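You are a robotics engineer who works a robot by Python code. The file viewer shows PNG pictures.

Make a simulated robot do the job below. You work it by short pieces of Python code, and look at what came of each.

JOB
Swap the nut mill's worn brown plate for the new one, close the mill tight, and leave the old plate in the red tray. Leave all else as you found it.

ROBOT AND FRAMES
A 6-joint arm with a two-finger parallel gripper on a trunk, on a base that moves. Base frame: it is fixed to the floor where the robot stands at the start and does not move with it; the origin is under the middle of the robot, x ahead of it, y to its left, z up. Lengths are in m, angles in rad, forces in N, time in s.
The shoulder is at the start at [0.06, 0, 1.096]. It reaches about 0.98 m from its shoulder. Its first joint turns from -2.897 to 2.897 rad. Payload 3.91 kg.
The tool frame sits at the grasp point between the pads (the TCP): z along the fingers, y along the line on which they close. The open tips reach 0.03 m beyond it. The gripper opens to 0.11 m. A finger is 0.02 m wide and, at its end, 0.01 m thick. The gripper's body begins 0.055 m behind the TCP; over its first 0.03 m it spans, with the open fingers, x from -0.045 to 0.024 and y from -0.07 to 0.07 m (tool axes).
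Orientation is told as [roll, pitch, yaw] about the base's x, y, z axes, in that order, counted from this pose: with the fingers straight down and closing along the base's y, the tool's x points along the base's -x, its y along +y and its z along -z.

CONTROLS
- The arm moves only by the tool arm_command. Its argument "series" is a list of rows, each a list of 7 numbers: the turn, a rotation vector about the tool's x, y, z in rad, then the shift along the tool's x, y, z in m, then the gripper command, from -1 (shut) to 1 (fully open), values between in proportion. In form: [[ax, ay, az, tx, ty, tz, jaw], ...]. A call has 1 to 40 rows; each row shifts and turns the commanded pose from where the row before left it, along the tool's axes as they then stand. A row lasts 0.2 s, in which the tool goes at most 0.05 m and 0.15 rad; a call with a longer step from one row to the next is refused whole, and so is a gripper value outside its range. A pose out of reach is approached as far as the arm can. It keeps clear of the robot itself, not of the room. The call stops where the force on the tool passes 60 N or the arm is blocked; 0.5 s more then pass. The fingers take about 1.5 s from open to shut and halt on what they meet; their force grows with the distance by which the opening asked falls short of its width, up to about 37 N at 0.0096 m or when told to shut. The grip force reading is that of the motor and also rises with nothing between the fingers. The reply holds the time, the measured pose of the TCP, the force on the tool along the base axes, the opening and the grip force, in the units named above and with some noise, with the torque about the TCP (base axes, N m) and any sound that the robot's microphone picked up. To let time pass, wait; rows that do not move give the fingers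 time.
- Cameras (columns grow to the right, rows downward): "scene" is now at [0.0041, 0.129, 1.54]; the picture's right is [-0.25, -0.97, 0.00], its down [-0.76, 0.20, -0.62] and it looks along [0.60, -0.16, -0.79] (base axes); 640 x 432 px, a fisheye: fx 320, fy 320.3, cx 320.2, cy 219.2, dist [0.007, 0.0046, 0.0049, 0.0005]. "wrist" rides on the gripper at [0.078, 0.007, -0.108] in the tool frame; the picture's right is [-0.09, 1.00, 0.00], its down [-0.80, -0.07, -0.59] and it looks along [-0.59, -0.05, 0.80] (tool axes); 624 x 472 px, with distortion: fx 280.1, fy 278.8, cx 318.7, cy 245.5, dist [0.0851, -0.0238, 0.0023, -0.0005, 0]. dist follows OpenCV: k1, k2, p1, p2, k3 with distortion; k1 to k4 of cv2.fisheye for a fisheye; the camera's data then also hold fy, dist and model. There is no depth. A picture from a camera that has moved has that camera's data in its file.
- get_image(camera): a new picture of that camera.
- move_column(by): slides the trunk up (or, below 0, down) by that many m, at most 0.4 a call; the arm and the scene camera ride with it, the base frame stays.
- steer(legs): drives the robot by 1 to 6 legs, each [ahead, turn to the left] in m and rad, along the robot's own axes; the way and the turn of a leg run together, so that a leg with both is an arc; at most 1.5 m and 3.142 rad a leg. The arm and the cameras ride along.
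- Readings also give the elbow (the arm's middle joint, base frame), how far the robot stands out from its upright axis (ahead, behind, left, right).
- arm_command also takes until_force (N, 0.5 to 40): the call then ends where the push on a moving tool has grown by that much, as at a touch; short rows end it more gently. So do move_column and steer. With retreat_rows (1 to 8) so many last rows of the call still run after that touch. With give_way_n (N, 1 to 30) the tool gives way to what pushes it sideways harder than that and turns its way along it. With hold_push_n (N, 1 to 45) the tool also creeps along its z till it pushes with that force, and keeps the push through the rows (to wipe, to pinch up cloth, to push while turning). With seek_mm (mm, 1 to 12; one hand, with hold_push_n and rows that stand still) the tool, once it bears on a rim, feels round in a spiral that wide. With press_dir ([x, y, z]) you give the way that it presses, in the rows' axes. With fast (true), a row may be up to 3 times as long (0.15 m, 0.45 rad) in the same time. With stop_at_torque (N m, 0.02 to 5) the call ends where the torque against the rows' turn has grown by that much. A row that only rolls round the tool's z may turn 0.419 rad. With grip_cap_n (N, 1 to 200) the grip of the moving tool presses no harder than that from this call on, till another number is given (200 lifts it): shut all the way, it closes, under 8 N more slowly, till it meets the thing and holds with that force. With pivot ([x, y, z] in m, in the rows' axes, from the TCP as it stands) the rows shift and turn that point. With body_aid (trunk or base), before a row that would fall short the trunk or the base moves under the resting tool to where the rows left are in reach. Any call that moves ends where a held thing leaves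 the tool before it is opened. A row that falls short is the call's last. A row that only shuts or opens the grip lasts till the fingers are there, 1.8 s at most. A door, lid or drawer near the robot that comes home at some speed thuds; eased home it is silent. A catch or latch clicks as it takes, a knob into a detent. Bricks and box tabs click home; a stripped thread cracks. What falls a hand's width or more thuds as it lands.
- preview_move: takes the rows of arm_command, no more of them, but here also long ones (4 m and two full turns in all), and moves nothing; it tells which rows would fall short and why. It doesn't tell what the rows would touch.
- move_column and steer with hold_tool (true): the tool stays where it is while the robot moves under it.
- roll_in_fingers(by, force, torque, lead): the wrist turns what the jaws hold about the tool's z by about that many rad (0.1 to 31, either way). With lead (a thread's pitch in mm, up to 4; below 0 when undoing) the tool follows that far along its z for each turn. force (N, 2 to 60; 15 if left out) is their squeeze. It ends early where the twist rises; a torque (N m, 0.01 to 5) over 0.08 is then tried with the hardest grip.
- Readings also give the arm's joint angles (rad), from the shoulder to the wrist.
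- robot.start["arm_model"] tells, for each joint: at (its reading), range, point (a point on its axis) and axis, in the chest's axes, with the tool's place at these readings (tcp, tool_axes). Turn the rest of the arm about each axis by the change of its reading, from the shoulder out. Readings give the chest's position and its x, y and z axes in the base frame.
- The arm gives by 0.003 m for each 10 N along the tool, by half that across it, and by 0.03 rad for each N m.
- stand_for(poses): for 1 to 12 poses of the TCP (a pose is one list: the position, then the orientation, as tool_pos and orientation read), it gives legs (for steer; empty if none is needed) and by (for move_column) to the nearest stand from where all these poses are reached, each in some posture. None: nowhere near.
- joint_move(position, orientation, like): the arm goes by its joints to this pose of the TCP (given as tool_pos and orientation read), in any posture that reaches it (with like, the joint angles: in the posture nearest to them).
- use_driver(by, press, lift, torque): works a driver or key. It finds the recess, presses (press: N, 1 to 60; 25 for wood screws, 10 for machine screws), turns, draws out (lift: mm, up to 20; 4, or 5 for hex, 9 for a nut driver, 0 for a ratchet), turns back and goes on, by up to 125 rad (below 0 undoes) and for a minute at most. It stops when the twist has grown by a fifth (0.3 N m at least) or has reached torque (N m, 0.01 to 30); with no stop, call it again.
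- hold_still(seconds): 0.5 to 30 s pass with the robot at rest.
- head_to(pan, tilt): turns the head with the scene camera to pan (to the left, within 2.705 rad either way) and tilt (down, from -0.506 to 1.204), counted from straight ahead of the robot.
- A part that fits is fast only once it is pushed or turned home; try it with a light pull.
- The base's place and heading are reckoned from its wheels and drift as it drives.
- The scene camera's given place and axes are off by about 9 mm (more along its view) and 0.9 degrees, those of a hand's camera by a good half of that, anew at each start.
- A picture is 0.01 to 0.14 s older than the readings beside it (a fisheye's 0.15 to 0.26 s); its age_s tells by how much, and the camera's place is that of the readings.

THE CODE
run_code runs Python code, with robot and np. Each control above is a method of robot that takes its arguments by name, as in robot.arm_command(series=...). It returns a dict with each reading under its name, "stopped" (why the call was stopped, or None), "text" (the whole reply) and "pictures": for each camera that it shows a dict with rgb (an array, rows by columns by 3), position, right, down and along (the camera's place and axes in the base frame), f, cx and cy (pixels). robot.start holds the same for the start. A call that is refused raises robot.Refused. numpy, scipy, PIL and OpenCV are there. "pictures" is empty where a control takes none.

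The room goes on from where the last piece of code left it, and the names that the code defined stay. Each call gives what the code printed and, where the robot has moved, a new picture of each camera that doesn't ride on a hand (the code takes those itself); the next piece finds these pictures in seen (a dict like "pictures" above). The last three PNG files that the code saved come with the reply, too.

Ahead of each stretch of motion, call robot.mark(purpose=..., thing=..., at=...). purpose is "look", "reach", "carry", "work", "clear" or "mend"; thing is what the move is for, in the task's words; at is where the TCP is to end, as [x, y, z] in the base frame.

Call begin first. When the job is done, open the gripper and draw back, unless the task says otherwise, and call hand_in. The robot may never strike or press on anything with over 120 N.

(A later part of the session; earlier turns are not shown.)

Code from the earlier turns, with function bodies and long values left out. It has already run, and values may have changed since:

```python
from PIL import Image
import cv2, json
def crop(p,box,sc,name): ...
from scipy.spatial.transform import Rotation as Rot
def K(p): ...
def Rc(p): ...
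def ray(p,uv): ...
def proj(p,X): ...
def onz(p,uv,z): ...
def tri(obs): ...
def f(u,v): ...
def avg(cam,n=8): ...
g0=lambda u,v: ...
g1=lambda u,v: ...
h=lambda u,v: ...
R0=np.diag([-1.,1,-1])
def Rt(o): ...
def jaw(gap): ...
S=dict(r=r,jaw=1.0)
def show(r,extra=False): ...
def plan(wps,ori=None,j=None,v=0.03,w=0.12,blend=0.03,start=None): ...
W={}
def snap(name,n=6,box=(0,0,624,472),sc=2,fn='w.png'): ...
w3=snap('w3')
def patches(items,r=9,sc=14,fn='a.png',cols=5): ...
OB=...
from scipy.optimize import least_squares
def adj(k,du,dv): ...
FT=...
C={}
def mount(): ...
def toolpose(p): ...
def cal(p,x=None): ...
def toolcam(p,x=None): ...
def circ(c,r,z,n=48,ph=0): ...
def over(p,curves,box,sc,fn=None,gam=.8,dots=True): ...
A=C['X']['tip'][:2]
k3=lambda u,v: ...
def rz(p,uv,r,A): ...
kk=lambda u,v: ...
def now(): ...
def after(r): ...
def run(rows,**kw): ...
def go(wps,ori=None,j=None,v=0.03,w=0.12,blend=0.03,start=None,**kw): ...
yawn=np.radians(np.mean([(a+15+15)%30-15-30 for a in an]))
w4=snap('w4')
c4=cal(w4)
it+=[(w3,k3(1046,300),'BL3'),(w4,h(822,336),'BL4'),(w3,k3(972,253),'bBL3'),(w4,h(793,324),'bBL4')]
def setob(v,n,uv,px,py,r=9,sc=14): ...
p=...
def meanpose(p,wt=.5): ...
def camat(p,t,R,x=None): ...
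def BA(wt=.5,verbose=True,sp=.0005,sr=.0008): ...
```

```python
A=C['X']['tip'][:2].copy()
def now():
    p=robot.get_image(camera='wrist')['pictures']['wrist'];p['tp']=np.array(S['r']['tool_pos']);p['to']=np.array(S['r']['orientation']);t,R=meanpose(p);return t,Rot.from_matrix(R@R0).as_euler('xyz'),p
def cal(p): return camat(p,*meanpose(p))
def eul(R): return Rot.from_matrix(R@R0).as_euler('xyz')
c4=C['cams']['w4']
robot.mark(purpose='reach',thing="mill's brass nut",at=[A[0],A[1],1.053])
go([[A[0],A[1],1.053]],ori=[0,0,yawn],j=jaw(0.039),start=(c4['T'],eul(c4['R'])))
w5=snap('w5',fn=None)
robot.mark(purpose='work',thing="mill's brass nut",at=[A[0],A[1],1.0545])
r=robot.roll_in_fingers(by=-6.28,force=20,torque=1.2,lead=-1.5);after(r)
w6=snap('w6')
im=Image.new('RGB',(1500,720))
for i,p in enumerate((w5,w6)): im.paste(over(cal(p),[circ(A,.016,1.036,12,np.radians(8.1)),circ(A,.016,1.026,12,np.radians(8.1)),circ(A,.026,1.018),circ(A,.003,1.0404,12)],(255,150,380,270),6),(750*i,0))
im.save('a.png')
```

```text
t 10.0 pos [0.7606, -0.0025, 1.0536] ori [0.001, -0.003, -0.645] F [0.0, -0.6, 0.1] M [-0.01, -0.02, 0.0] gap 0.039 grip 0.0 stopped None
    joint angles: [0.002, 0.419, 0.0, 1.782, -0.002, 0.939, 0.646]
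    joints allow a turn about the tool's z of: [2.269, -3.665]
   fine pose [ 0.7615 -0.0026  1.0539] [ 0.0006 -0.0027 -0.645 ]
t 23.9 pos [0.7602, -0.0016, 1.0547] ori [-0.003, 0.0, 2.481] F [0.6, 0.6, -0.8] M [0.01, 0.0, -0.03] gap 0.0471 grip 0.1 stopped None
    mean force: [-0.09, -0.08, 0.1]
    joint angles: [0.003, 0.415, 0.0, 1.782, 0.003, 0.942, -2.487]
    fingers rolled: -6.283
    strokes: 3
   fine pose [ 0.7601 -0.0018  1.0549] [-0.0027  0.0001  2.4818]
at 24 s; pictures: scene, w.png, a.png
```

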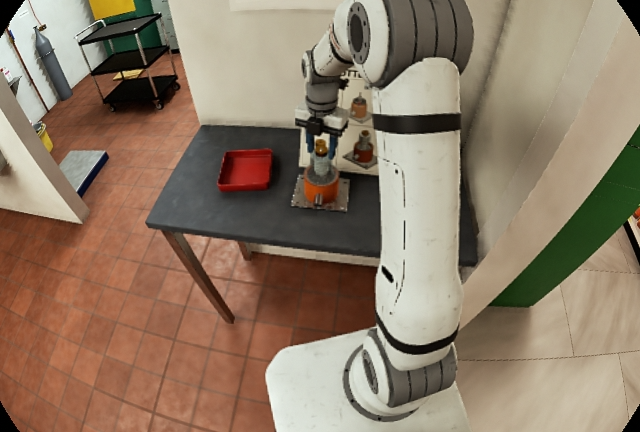

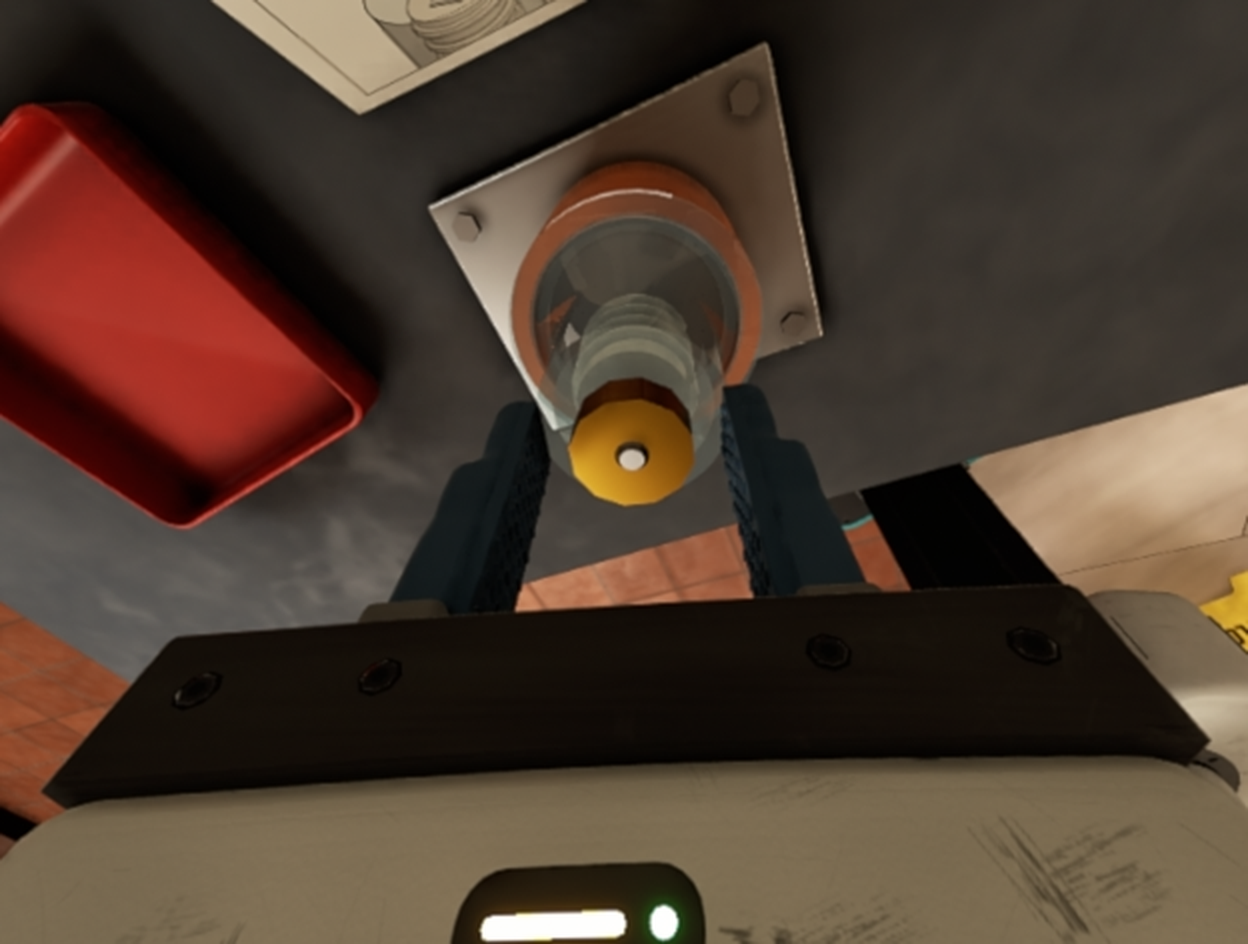

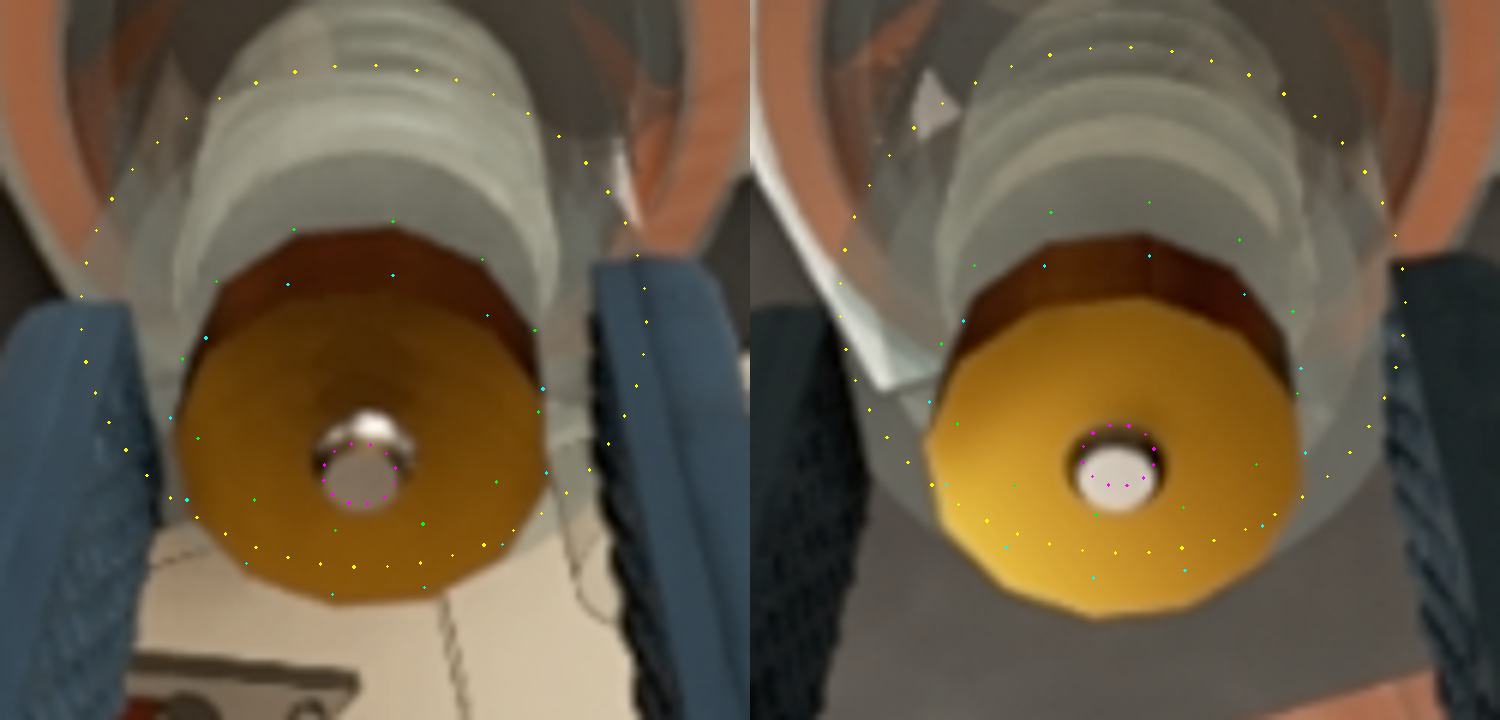

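```python
c5,c6=cal(w5),cal(w6)
it=[(w5,proj(c5,C['X'][n]),n) for n in['FL','FR','BL','bFR','bBL','cBR','tip']]+[(w6,proj(c6,C['X'][n])+[0,2.5],n) for n in['BR','BL','FR','bBL','bFR','bBR','tip']]
patches(it)
```

```text
at 24 s; pictures: a.png
```

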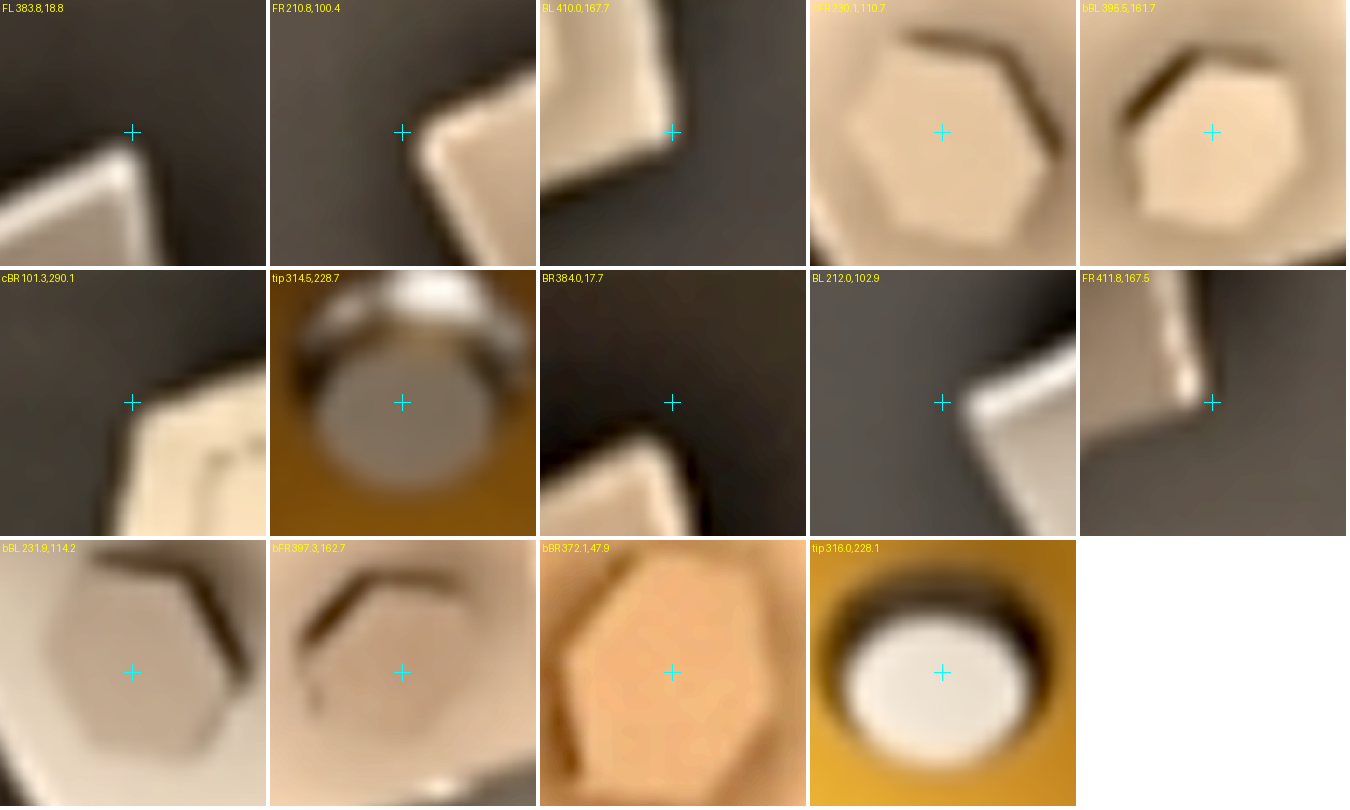

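```python
for (p,uv,n),xy in zip(it,[(130,150),(420,140),(677,145),(948,146),(1217,147),(135,413),(405,416),(655,445),(962,410),(1197,410),(137,667),(394,663),(667,683),(938,690)]): setob('w5' if p is w5 else 'w6',n,uv,*xy)
mount();s=BA();A=C['X']['tip'][:2].copy()
def fitcirc(obs,A=None):
    def res(x): 
        c=A if A is not None else x[2:4]
        return np.concatenate([np.linalg.norm(onz(p,np.array(uv),x[1])[:,:2]-c,axis=1)-x[0] for p,uv in obs])
    s=least_squares(res,[.02,1.0]+([] if A is not None else [.76,0]),x_scale=1e-3);return s.x,np.abs(s.fun).max()
k5=lambda u,v:(255+(u%750)/6-.5,150+v/6-.5)
c5,c6=C['cams']['w5'],C['cams']['w6']
print('top5',fitcirc([(c5,[k5(*a) for a in[(175,430),(192,510),(248,575),(335,605),(432,598),(510,552),(549,480),(397,292),(292,300)]])],A))
print('top6',fitcirc([(c6,[k5(*a) for a in[(925,445),(942,528),(1003,590),(1093,619),(1188,608),(1266,560),(1303,485),(1293,400),(1240,330),(1148,297),(1042,308),(962,362)]])],A))
print('bot5',[rz(c5,k5(*a),.016,A)[0] for a in[(297,234),(395,225),(485,262),(222,288)]],'bot6',[rz(c6,k5(*a),.016,A)[0] for a in[(1047,242),(1147,233),(1235,268),(975,297)]])
print('covertop',fitcirc([(C['cams']['w3'],[kk(*a) for a in[(240,900),(300,975),(380,1020),(720,935),(775,840),(215,680),(260,580),(760,600)]]),(c6,[k5(*a) for a in[(880,500),(920,548),(1320,535),(1360,495)]])],A))
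```

```text
wt 0.5 x [-0.0027  0.0021  0.0063  0.0042 -0.0082  0.0006  0.0094  0.0299] 
sd [0.0004 0.0002 0.0006 0.0019 0.0012 0.0015 0.0001 0.0005] cost 28.537041716929018
w1 [ 0.0001  0.0002  0.0003 -0.     -0.0002  0.0002] [ 0.5481 -0.2187  1.0835]
w2 [ 0.0001  0.0005 -0.0001  0.0001  0.0001  0.0001] [ 0.6889 -0.0749  1.1498]
w3 [ 0.0002  0.0001  0.0003 -0.0001 -0.0005 -0.0003] [ 0.7588 -0.0014  1.1151]
w4 [-0.0001 -0.0003 -0.0005 -0.      0.     -0.0001] [ 0.7611 -0.0039  1.0534]
w5 [-0.0006  0.0003 -0.0002  0.0002  0.0006 -0.0001] [ 0.7606 -0.0024  1.0533]
w6 [ 0.0002 -0.001   0.0002 -0.0001 -0.0002  0.0003] [ 0.7607 -0.0027  1.0547]
BL [0.8432 0.0451 0.8847]
BR [ 0.7884 -0.0938  0.8846]
FL [0.7323 0.0889 0.8847]
FR [ 0.6776 -0.0499  0.8847]
bBL [0.827  0.0383 0.8884]
bBR [ 0.7812 -0.0777  0.8885]
bFL [0.7393 0.0729 0.8885]
bFR [ 0.6934 -0.0431  0.8885]
cBR [ 0.717  -0.3521  0.8807]
hole [ 0.5803 -0.2696  0.9038]
tip [ 0.7603 -0.0025  1.0408]
top5 (array([0.0157, 1.0375]), np.float64(0.00021289966123050515))
top6 (array([0.016 , 1.0394]), np.float64(0.0004168461214458987))
bot5 [np.float64(1.0260807326357502), np.float64(1.025951339208036), np.float64(1.0256716740959955), np.float64(1.0273505590163066)] bot6 [np.float64(1.0272837629778877), np.float64(1.027640419548962), np.float64(1.027676801896938), np.float64(1.0285535306594)]
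covertop (array([0.0267, 1.0227]), np.float64(0.0015088194054546991))
at 24 s; pictures: none, as the robot has not moved
```

```python
robot.mark(purpose='work',thing="mill's brass nut",at=[A[0],A[1],1.062])
r=robot.roll_in_fingers(by=-31,force=15,torque=0.5,lead=-1.5);after(r)
w7=snap('w7')
```

```text
t 71.3 pos [0.7595, -0.0011, 1.0641] ori [0.01, -0.014, 2.66] F [-0.6, -0.1, -0.5] M [0.0, 0.07, 0.0] gap 0.0292 grip 14.2 stopped it has come off its thread and is still held
    joint angles: [-0.002, 0.41, 0.0, 1.759, -0.005, 0.99, -2.656]
    fingers rolled: -19.024
    strokes: 7
    stopped: it has come off its thread and is still held
   fine pose [ 0.7598 -0.0015  1.0639] [ 0.0107 -0.013   2.6597]
at 71 s; pictures: scene, w.png
```

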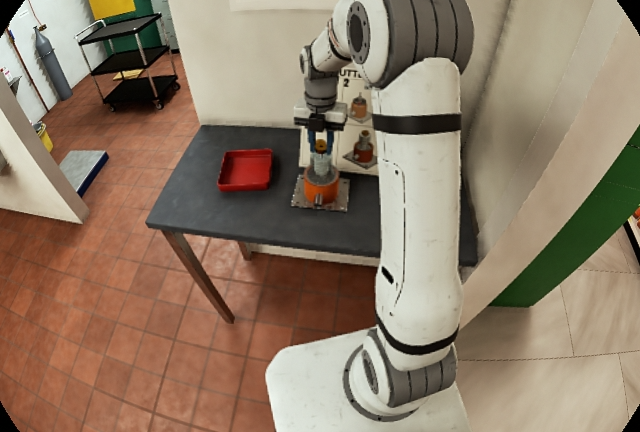

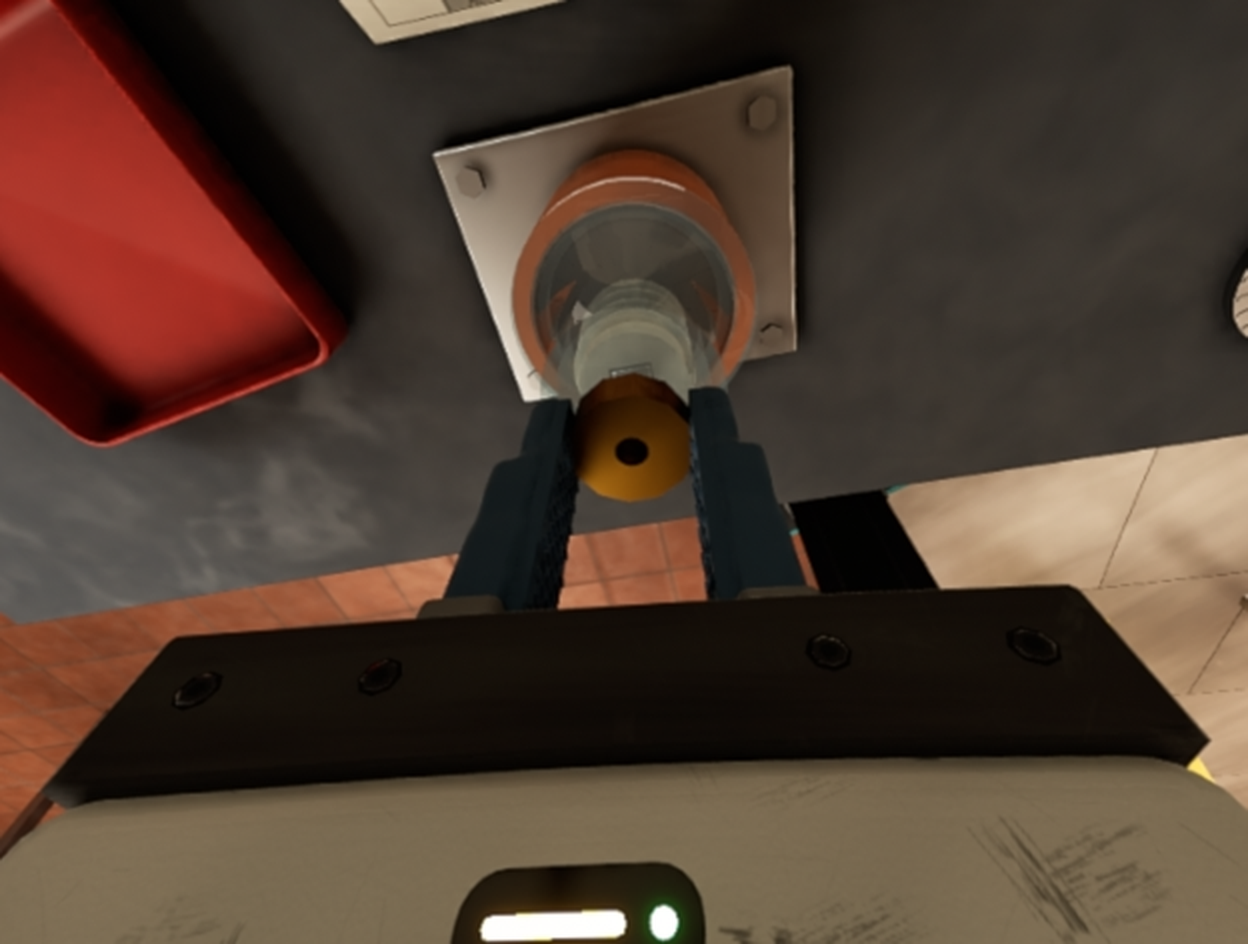

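```python
c7=cal(w7);X=C['X']
U=(X['BL']+X['BR']-X['FL']-X['FR'])[:2];U/=np.linalg.norm(U);V=np.array([-U[1],U[0]]);yawT=np.arctan2(U[1],U[0]);print(U,yawT, np.arctan2(*((X['BL']-X['BR']+X['FL']-X['FR'])[:2][::-1]))-np.pi/2)
uv_=lambda P:np.array([P[:2]@U,P[:2]@V]);xy=lambda u,v:u*U+v*V
c2=C['cams']['w2'];c3=C['cams']['w3']
print(tri([(c2,h(972,511)),(c3,h(962,415))]),tri([(c2,h(1030,322)),(c3,h(942,163)),(c6,h(362,420))]))
for c,a in[(c2,(972,511)),(c2,(1190,500)),(c6,(362,420)),(c6,(183,527))]:P=onz(c,h(*a),.906);print(P,uv_(P))
print('edge',uv_(onz(c7,h(1100,455),.88)),uv_(onz(c7,h(100,608),.88)))
tc=toolcam(w7)
over(tc,[circ([0,0],.016,.016,24),circ([0,0],.016,.028,24),circ([0,0],.004,.016,12)],(255,150,380,270),8,'a.png');
```

```text
[ 0.9299 -0.3679] -0.3767207811170441 -0.3751655321821161
(array([0.9523, 0.113 , 0.9005]), [array([ 0. , -0.1]), array([-0. ,  0.1])]) (array([0.8068, 0.1412, 0.9033]), [array([3.1, 0.9]), array([-0.3, -0.3]), array([ 2.9, -1.7])])
[0.9472 0.1104 0.906 ] [0.8402 0.4511]
[0.9771 0.2534 0.906 ] [0.8154 0.5951]
[0.8078 0.1429 0.906 ] [0.6985 0.43  ]
[0.8369 0.2766 0.906 ] [0.6765 0.565 ]
edge [0.5437 0.0322] [0.5467 0.6938]
at 71 s; pictures: a.png
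```

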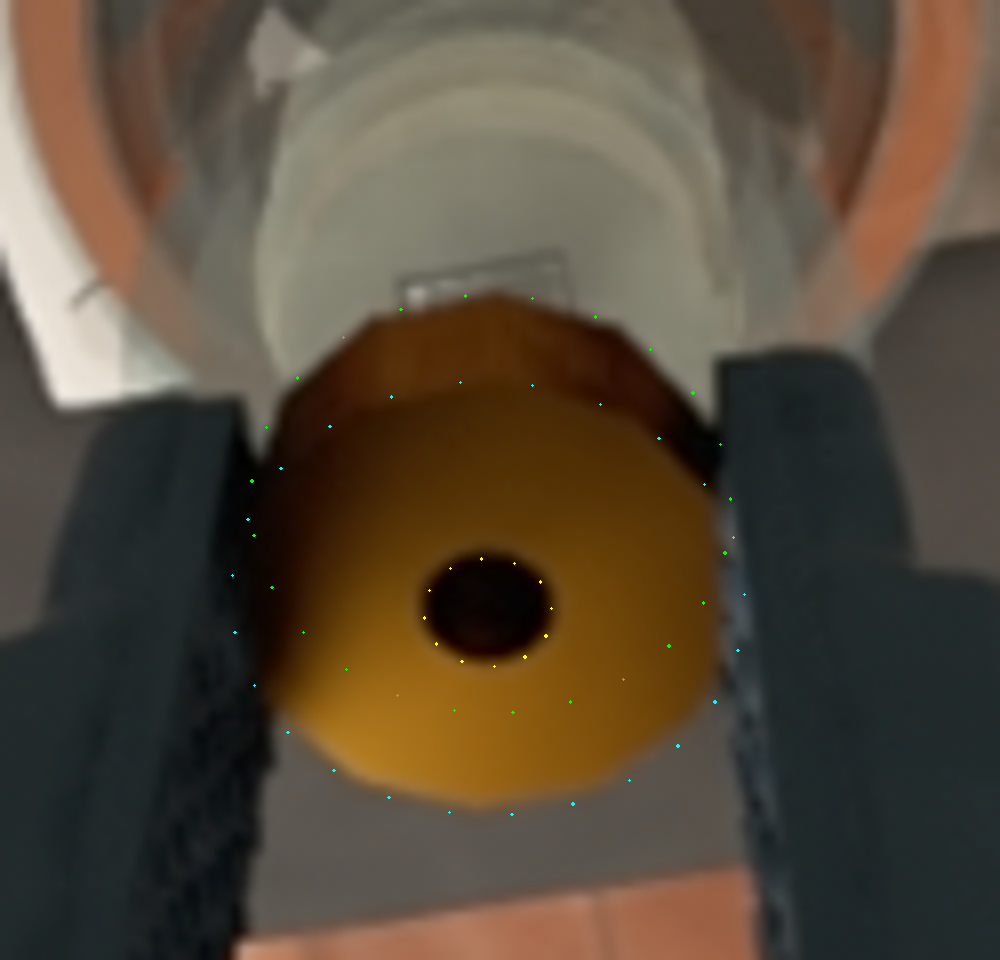

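```python
def path(wps,start=None,blend=0.03,w=0.135,ramp=2.0):
    # wps: (pos, ori, speed per row, jaw)
    t,o=(now()[:2] if start is None else start)
    Q=[np.r_[t,o]]+[np.r_[a[0],a[1]] for a in wps];vs=[a[2] for a in wps];js=[S['jaw'] if len(a)<4 or a[3] is None else a[3] for a in wps]
    pts=[Q[0]];seg=[]
    for i in range(1,len(Q)-1):
        a,b,c=Q[i-1],Q[i],Q[i+1];la,lc=np.linalg.norm((b-a)[:3]),np.linalg.norm((c-b)[:3]);d=min(blend,la*.35,lc*.35)
        A_=b+(a-b)/la*d;C_=b+(c-b)/lc*d
        for k in np.linspace(0,1,10): pts.append((1-k)**2*A_+2*k*(1-k)*b+k*k*C_);seg.append((vs[i-1]*(1-k)+vs[i]*k,js[i-1] if k<.5 else js[i]))
    pts.append(Q[-1]);seg.append((vs[-1],js[-1]));pts=np.array(pts);d=np.diff(pts,axis=0)
    c=np.maximum(np.linalg.norm(d[:,:3],axis=1)/[s[0] for s in seg],np.linalg.norm(d[:,3:],axis=1)/w)+1e-9;s=np.r_[0,np.cumsum(c)]
    n=int(np.ceil(s[-1]+ramp));k=np.arange(n)+.5;sp=np.minimum(1,np.minimum(k,n-k)/ramp);u=np.cumsum(sp)/sp.sum()*s[-1]
    rows=[];pp=Q[0][:3];Rp=Rt(Q[0][3:])
    for x in u:
        q=np.array([np.interp(x,s,pts[:,i]) for i in range(6)]);Rk=Rt(q[3:]);j=seg[min(len(seg)-1,np.searchsorted(s,x)-1)][1]
        rows.append([float(y) for y in(*Rot.from_matrix(Rp.T@Rk).as_rotvec(),*(Rp.T@(q[:3]-pp)),j)]);pp=q[:3];Rp=Rk
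    return rows
def mv(wps,start=None,blend=.03,**kw): return run(path(wps,start,blend),**kw)
PN=xy(.605,.16);PS=xy(.68,.095);PC=xy(.612,.42);PT=xy(.758,.512);print(PN,PS,PC,PT)
S['jaw']=-1.0
t,o,_=now()
robot.mark(purpose='carry',thing="mill's brass nut",at=[*PN,.91])
mv([([t[0],t[1],1.10],o,.012),([*PN,1.06],[0,0,.3],.03),([*PN,.922],[0,0,yawT],.03)],grip_cap_n=15)
w8=snap('w8')
```

```text
[ 0.6214 -0.0738] [ 0.6673 -0.1618] [0.7236 0.1654] [0.8932 0.1972]
t 77.1 pos [0.6224, -0.0719, 0.9222] ori [-0.002, -0.003, -0.375] F [0.4, 0.1, -0.4] M [0.0, 0.01, -0.02] gap 0.0292 grip 13.6 stopped None
    joint angles: [0.183, 0.415, 0.0, 2.29, -0.005, 0.436, 0.201]
    joints allow a turn about the tool's z of: [2.793, -3.142]
   fine pose [ 0.6222 -0.0725  0.9218] [-0.0018 -0.0024 -0.3764]
at 77 s; pictures: scene, w.png
```

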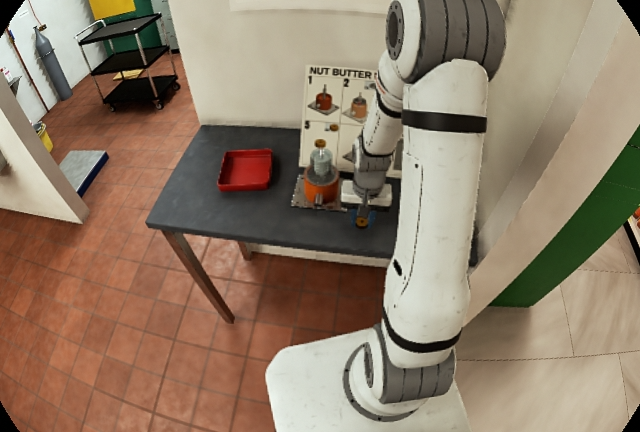

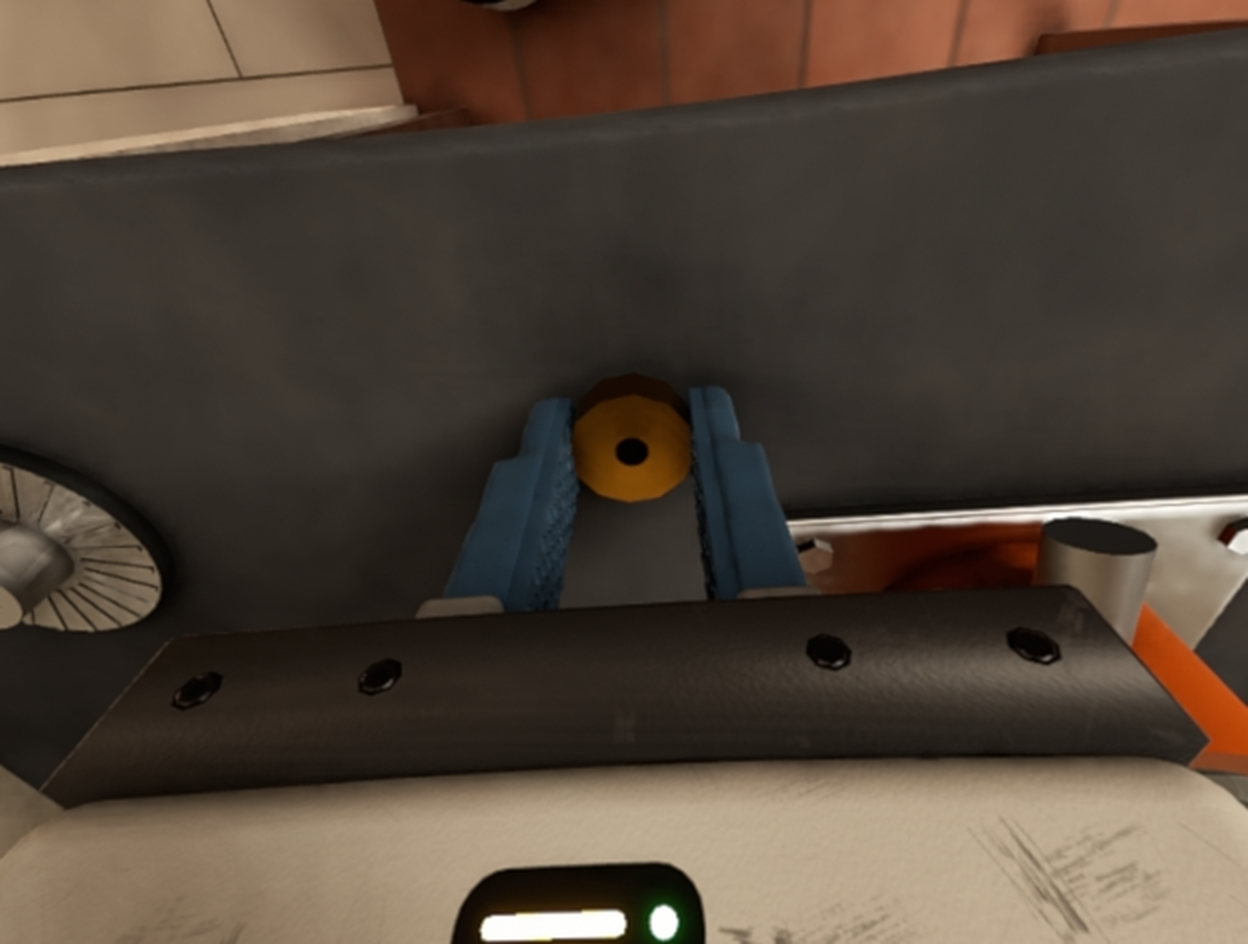

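```python
def down(d,step=.002,f=3,**kw):
    n=int(np.ceil(d/step));return run([[0,0,0,0,0,d/n,S['jaw']]]*n,until_force=f,**kw)
def grip(j,n=1,**kw): return run([[0,0,0,0,0,0,j]]*n,**kw)
down(.018,.002,3)
```

```text
t 79.0 pos [0.6204, -0.0751, 0.9116] ori [-0.002, -0.002, -0.376] F [0.3, -0.2, 1.2] M [-0.01, -0.01, -0.03] gap 0.0292 grip 14.5 stopped stopped in row 7: the force on the tool changed by as much as was asked; the commanded pose now lies on the row's line, as far along as the tool got
    joint angles: [0.188, 0.44, 0.0, 2.293, -0.005, 0.408, 0.192]
    joints allow a turn about the tool's z of: [2.793, -3.142]
    stopped in row 7: the force on the tool changed by as much as was asked; the commanded pose now lies on the row's line, as far along as the tool got
   fine pose [ 0.6204 -0.0751  0.9116] [-0.0017 -0.0008 -0.3762]
at 79 s; pictures: scene
```

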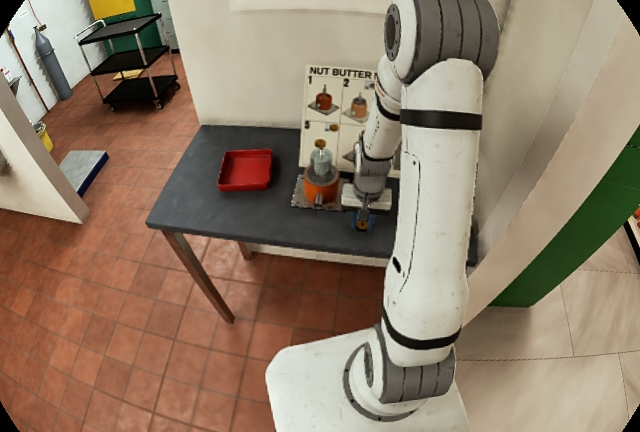

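```python
S['cmd']=[np.array([*PN,.9113]),Rt([-.001,-.001,yawT])]
def run(rows,gain=.3,**kw):
    r=robot.arm_command(series=rows,**kw);S['jaw']=rows[-1][6];after(r)
    t,R=S['cmd'];t=t.copy();pts=[(t.copy(),R)]
    for x in rows:
        for k in np.linspace(.05,1,20): pts.append((t+R@np.array(x[3:6])*k,R@Rot.from_rotvec(np.array(x[:3])*k).as_matrix()))
        t,R=pts[-1]
    m,o,_=now()
    if r['stopped']: t,R=min(pts,key=lambda a:np.linalg.norm(a[0]-m)+.02*Rot.from_matrix(a[1].T@Rt(o)).magnitude())
    e=m-t;er=Rot.from_matrix(R.T@Rt(o)).as_rotvec();print('   err mm',(e*1e3).round(1),'mrad',(R@er*1e3).round(1))
    S['cmd']=[t+gain*e,R@Rot.from_rotvec(gain*er).as_matrix()];return r
def cmd(): return S['cmd'][0].copy(),eul(S['cmd'][1])
def resync(): m,o,_=now();S['cmd']=[m,Rt(o)]
def mv(wps,start=None,blend=.03,**kw): return run(path(wps,cmd() if start is None else start,blend),**kw)
OT=[0,0,yawT]
robot.mark(purpose='clear',thing="mill's brass nut",at=[*PN,.912])
grip(jaw(.044))
w9=snap('w9',fn='a.png')
robot.mark(purpose='reach',thing="mill's clear cover",at=[*A,1.085])
mv([([*PN,1.04],OT,.03,jaw(.076)),([*xy(.66,.23),1.11],OT,.03,jaw(.076)),([*A,1.11],OT,.03,jaw(.076)),([*A,1.08],OT,.015,jaw(.076))])
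w10=snap('w10');crop(w10,(260,140,380,250),9,'b.png')
```

```text
t 79.6 pos [0.6205, -0.0751, 0.9114] ori [-0.002, -0.002, -0.376] F [0.5, 0.0, 0.4] M [-0.02, 0.02, 0.02] gap 0.0442 grip 0.0 stopped None
    mean force: [-0.32, -0.08, 0.13]
    joint angles: [0.188, 0.44, 0.0, 2.293, -0.005, 0.408, 0.192]
    joints allow a turn about the tool's z of: [2.793, -3.142]
   fine pose [ 0.6205 -0.0751  0.9114] [-0.0018 -0.0006 -0.3762]
   err mm [-0.9 -1.3  0.1] mrad [-0.6  0.7  0.5]
t 82.7 pos [0.7592, -0.0009, 1.08] ori [-0.004, 0.0, -0.376] F [0.2, 0.7, 0.0] M [0.0, 0.03, -0.02] gap 0.0762 grip 0.1 stopped None
    joint angles: [0.0, 0.386, 0.0, 1.749, -0.003, 1.007, 0.379]
    joints allow a turn about the tool's z of: [2.618, -3.316]
   fine pose [ 0.7598 -0.0012  1.0807] [-0.0024  0.0001 -0.3764]
   err mm [-0.5  1.3  0.7] mrad [-2.2  1.   0.4]
at 83 s; pictures: scene, a.png, w.png, b.png
```

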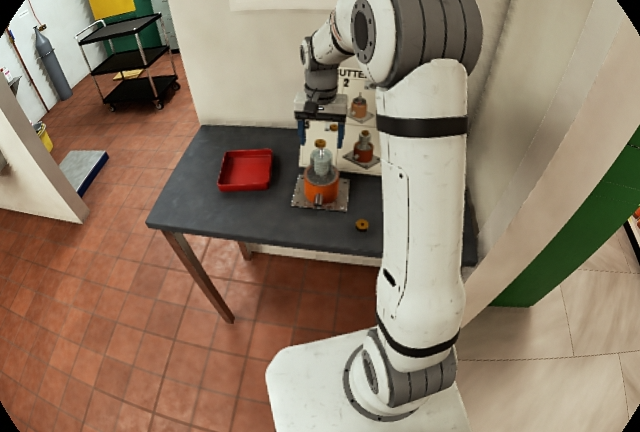

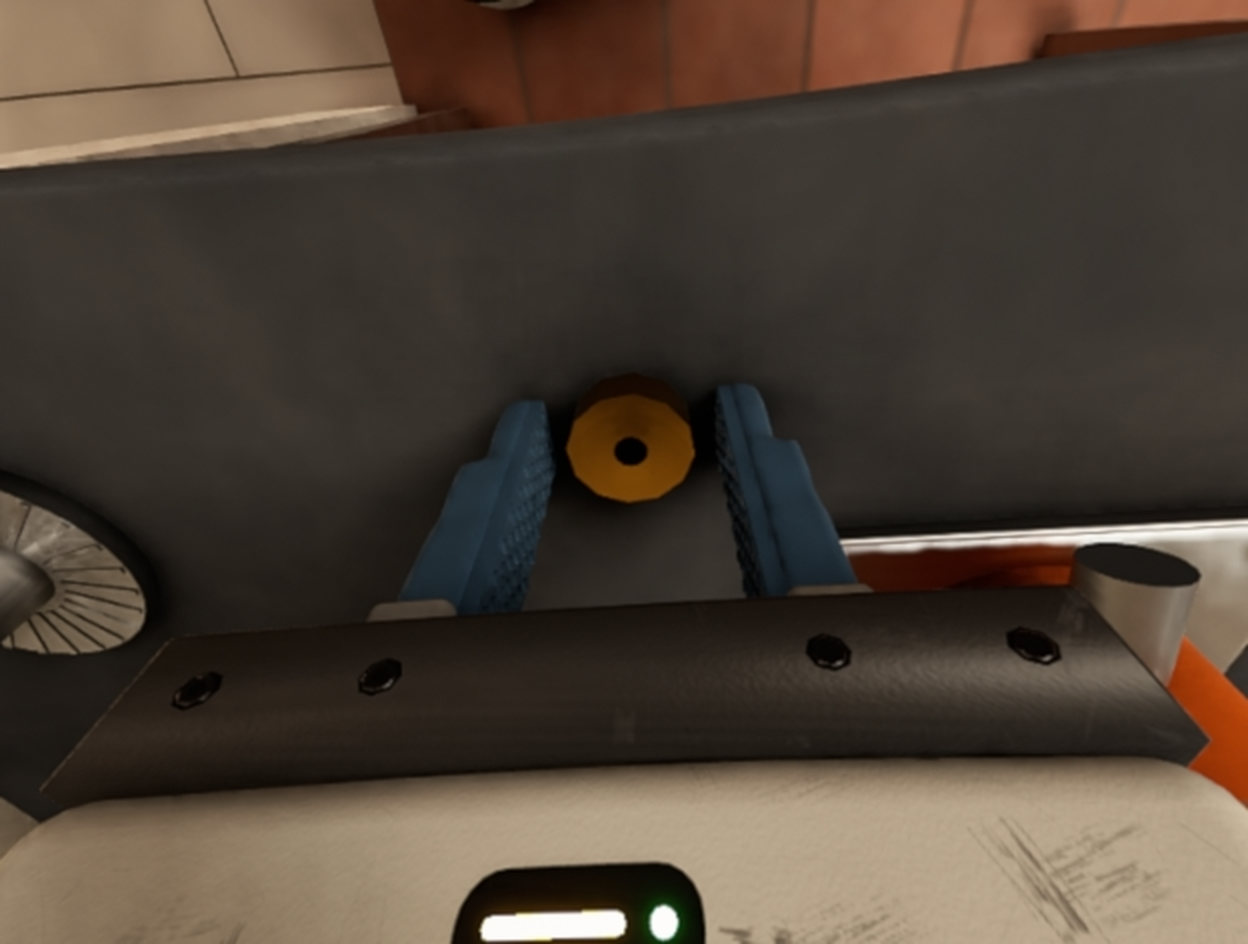

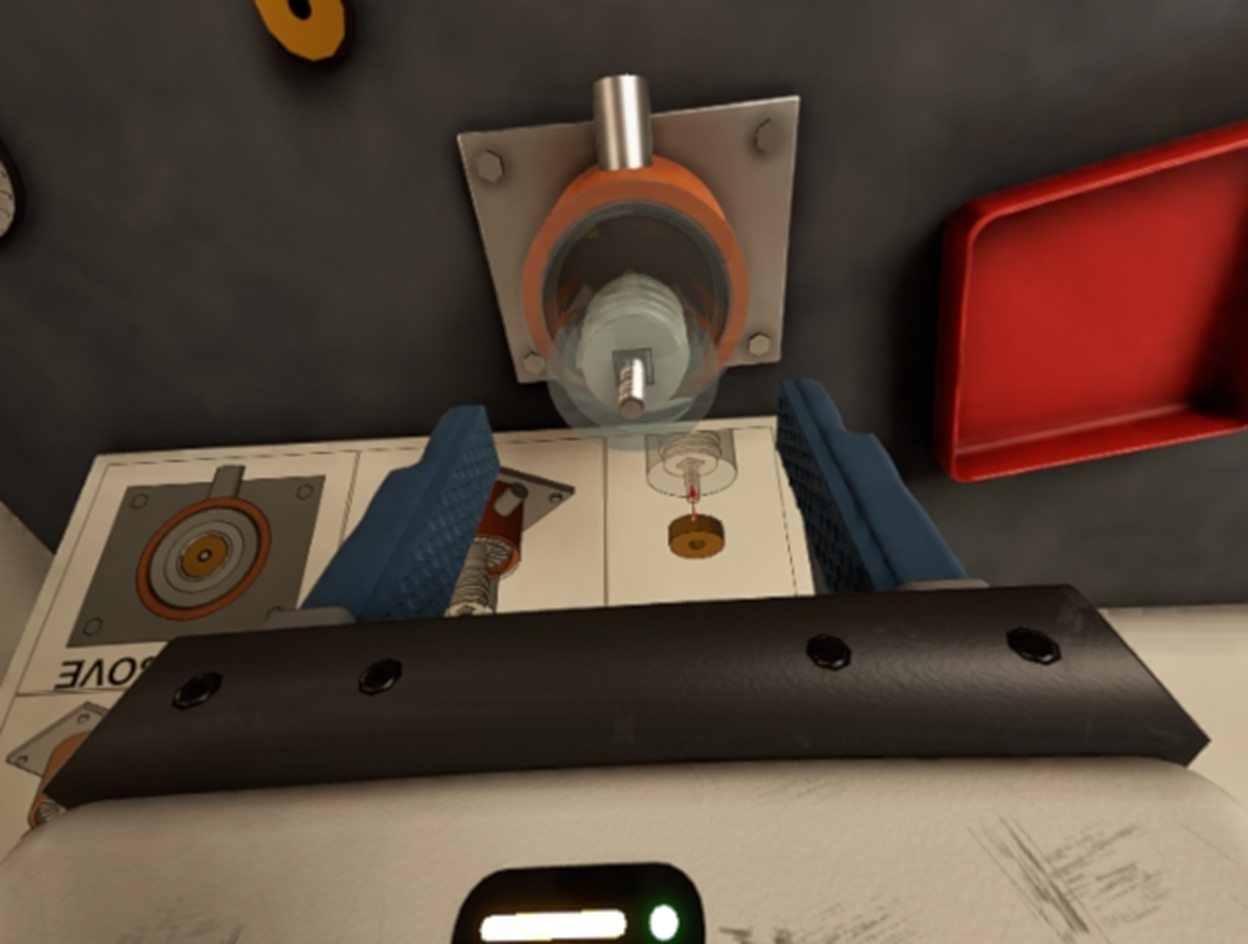

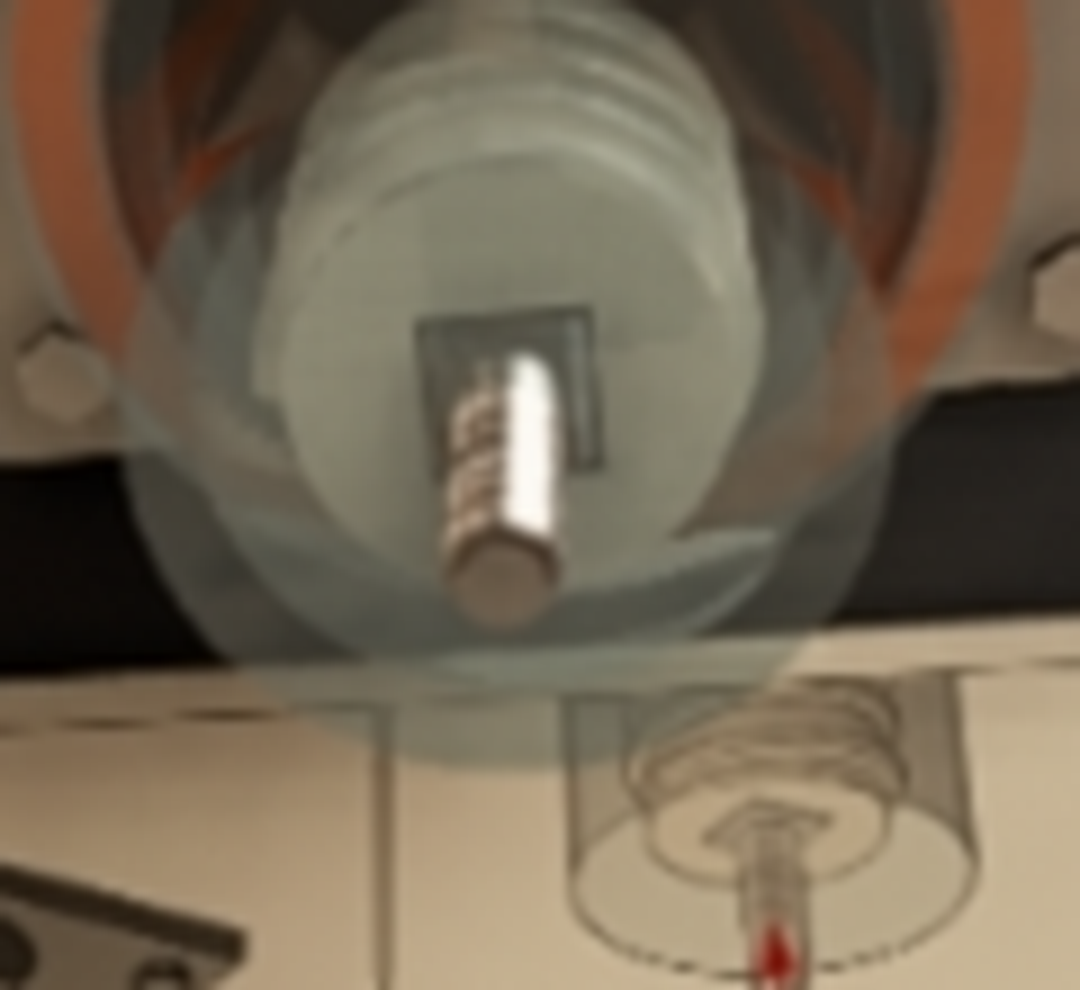

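```python
c10=cal(w10);k10=lambda u,v:(260+u/9-.5,140+v/9-.5)
print('tip',onz(c10,k10(502,583),1.0408))
print('covertop',fitcirc([(c10,[k10(*a) for a in[(125,470),(160,580),(230,665),(350,742),(500,770),(650,740),(800,635),(860,540),(892,420),(850,220),(160,250)]])],A))
print('screwtop',fitcirc([(c10,[k10(*a) for a in[(283,380),(340,240),(430,170),(520,155),(640,185),(720,290),(740,400),(690,520),(320,510)]])],A))
for z in(1.016,1.018,1.02):
    Q=onz(c10,np.array([k10(*a) for a in[(418,322),(590,308),(602,468)]]),z);print(z,[(uv_(q)-uv_(A))*1e3 for q in Q])
robot.mark(purpose='reach',thing="mill's clear cover",at=[*A,1.02])
mv([([*A,1.02],OT,.018,jaw(.068))])
w11=snap('w11',fn='a.png')
```

```text
tip [ 0.7597 -0.0019  1.0408]
covertop (array([0.0273, 1.0182]), np.float64(0.000813588873416482))
screwtop (array([0.0171, 1.0094]), np.float64(0.0008980028619128139))
1.016 [array([-8.3875, -5.2016]), array([-8.3474,  6.757 ]), array([3.6894, 6.6754])]
1.018 [array([-9.1902, -5.0124]), array([-9.1506,  6.8035]), array([2.7425, 6.7228])]
1.02 [array([-9.993 , -4.8231]), array([-9.9539,  6.8499]), array([1.7955, 6.7702])]
t 84.4 pos [0.7592, -0.0018, 1.0214] ori [-0.004, 0.0, -0.376] F [0.0, 0.6, -0.3] M [0.01, 0.01, 0.02] gap 0.0683 grip 0.1 stopped None
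    joint angles: [0.002, 0.463, 0.0, 1.81, -0.003, 0.869, 0.377]
    joints allow a turn about the tool's z of: [2.618, -3.316]
   fine pose [ 0.7596 -0.0024  1.0213] [-0.0022  0.     -0.3769]
   err mm [-0.7  0.2  1.3] mrad [-2.1  0.9 -0.2]
at 84 s; pictures: scene, a.png
```

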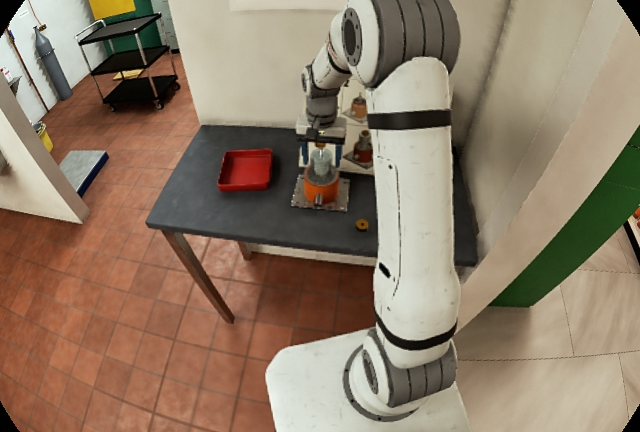

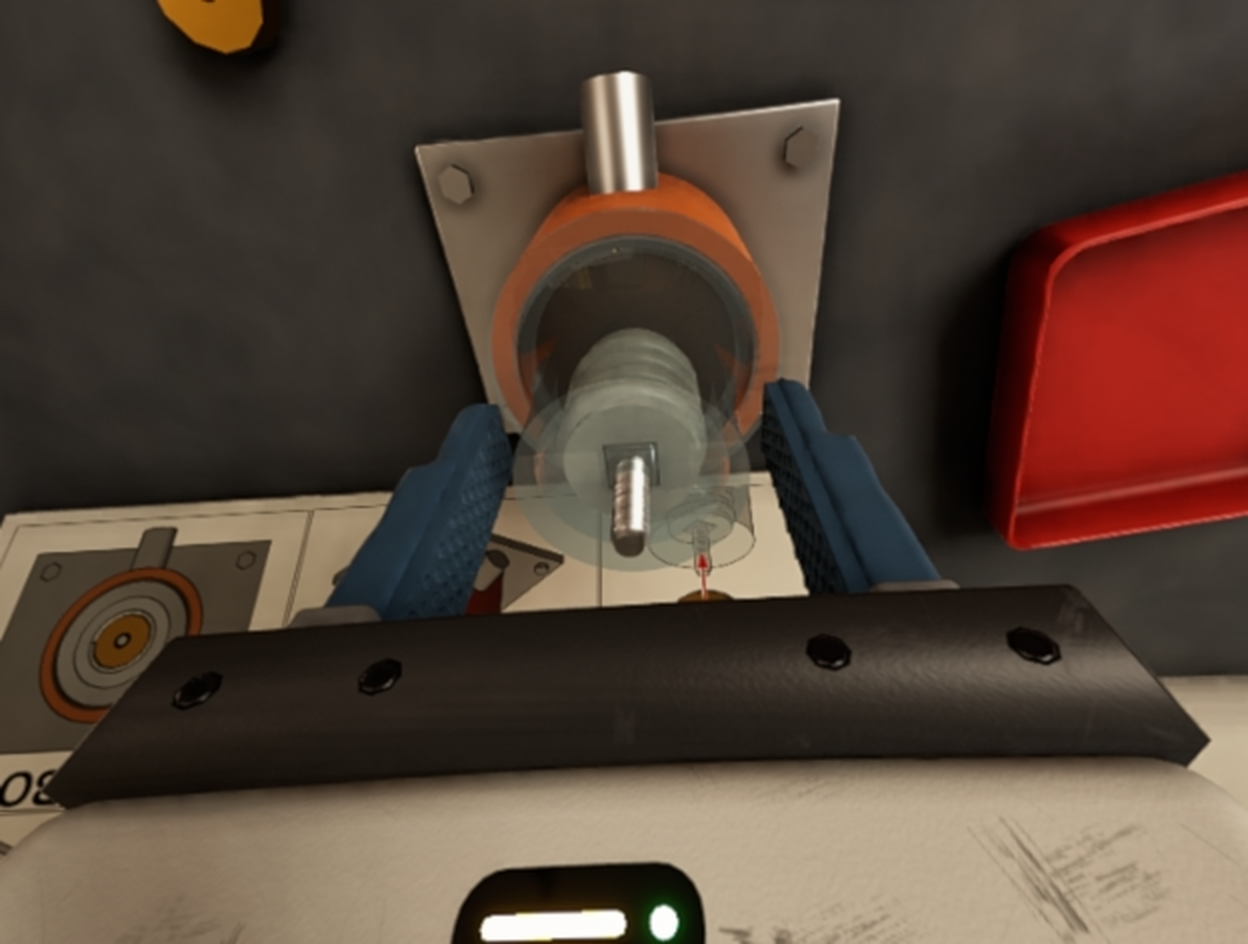

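```python
grip(-1,1,grip_cap_n=18)
w12=snap('w12',fn='a.png');G_cover=now()[:2]
robot.mark(purpose='carry',thing="mill's clear cover",at=[*A,1.125])
t,o=cmd()
mv([([t[0],t[1],1.125],o,.005)],until_force=10)
w13=snap('w13');crop(avg('scene',3),(270,80,380,220),7,'b.png')
```

```text
t 85.5 pos [0.7592, -0.002, 1.0209] ori [0.005, -0.002, -0.375] F [-0.9, 1.0, 1.5] M [-0.02, -0.04, -0.01] gap 0.0538 grip 16.6 stopped None
    mean force: [-0.17, 0.13, 0.33]
    joint angles: [0.005, 0.463, 0.0, 1.812, 0.005, 0.866, 0.367]
    joints allow a turn about the tool's z of: [2.618, -3.316]
   fine pose [ 0.7597 -0.0027  1.0208] [ 0.005  -0.0002 -0.3749]
   err mm [-0.4 -0.2  0.4] mrad [ 5.2 -2.2  1.8]
t 90.4 pos [0.7603, -0.002, 1.1248] ori [0.005, -0.001, -0.375] F [-0.4, 0.4, -1.5] M [-0.01, -0.01, 0.0] gap 0.0537 grip 17.1 stopped None
    joint angles: [0.005, 0.342, 0.0, 1.688, 0.005, 1.112, 0.367]
    joints allow a turn about the tool's z of: [2.618, -3.316]
   fine pose [ 0.7602 -0.003   1.125 ] [ 0.0063 -0.0001 -0.3756]
   err mm [ 0.2 -0.5 -0. ] mrad [ 4.9 -2.   0.6]
at 90 s; pictures: scene, a.png, w.png, b.png
```

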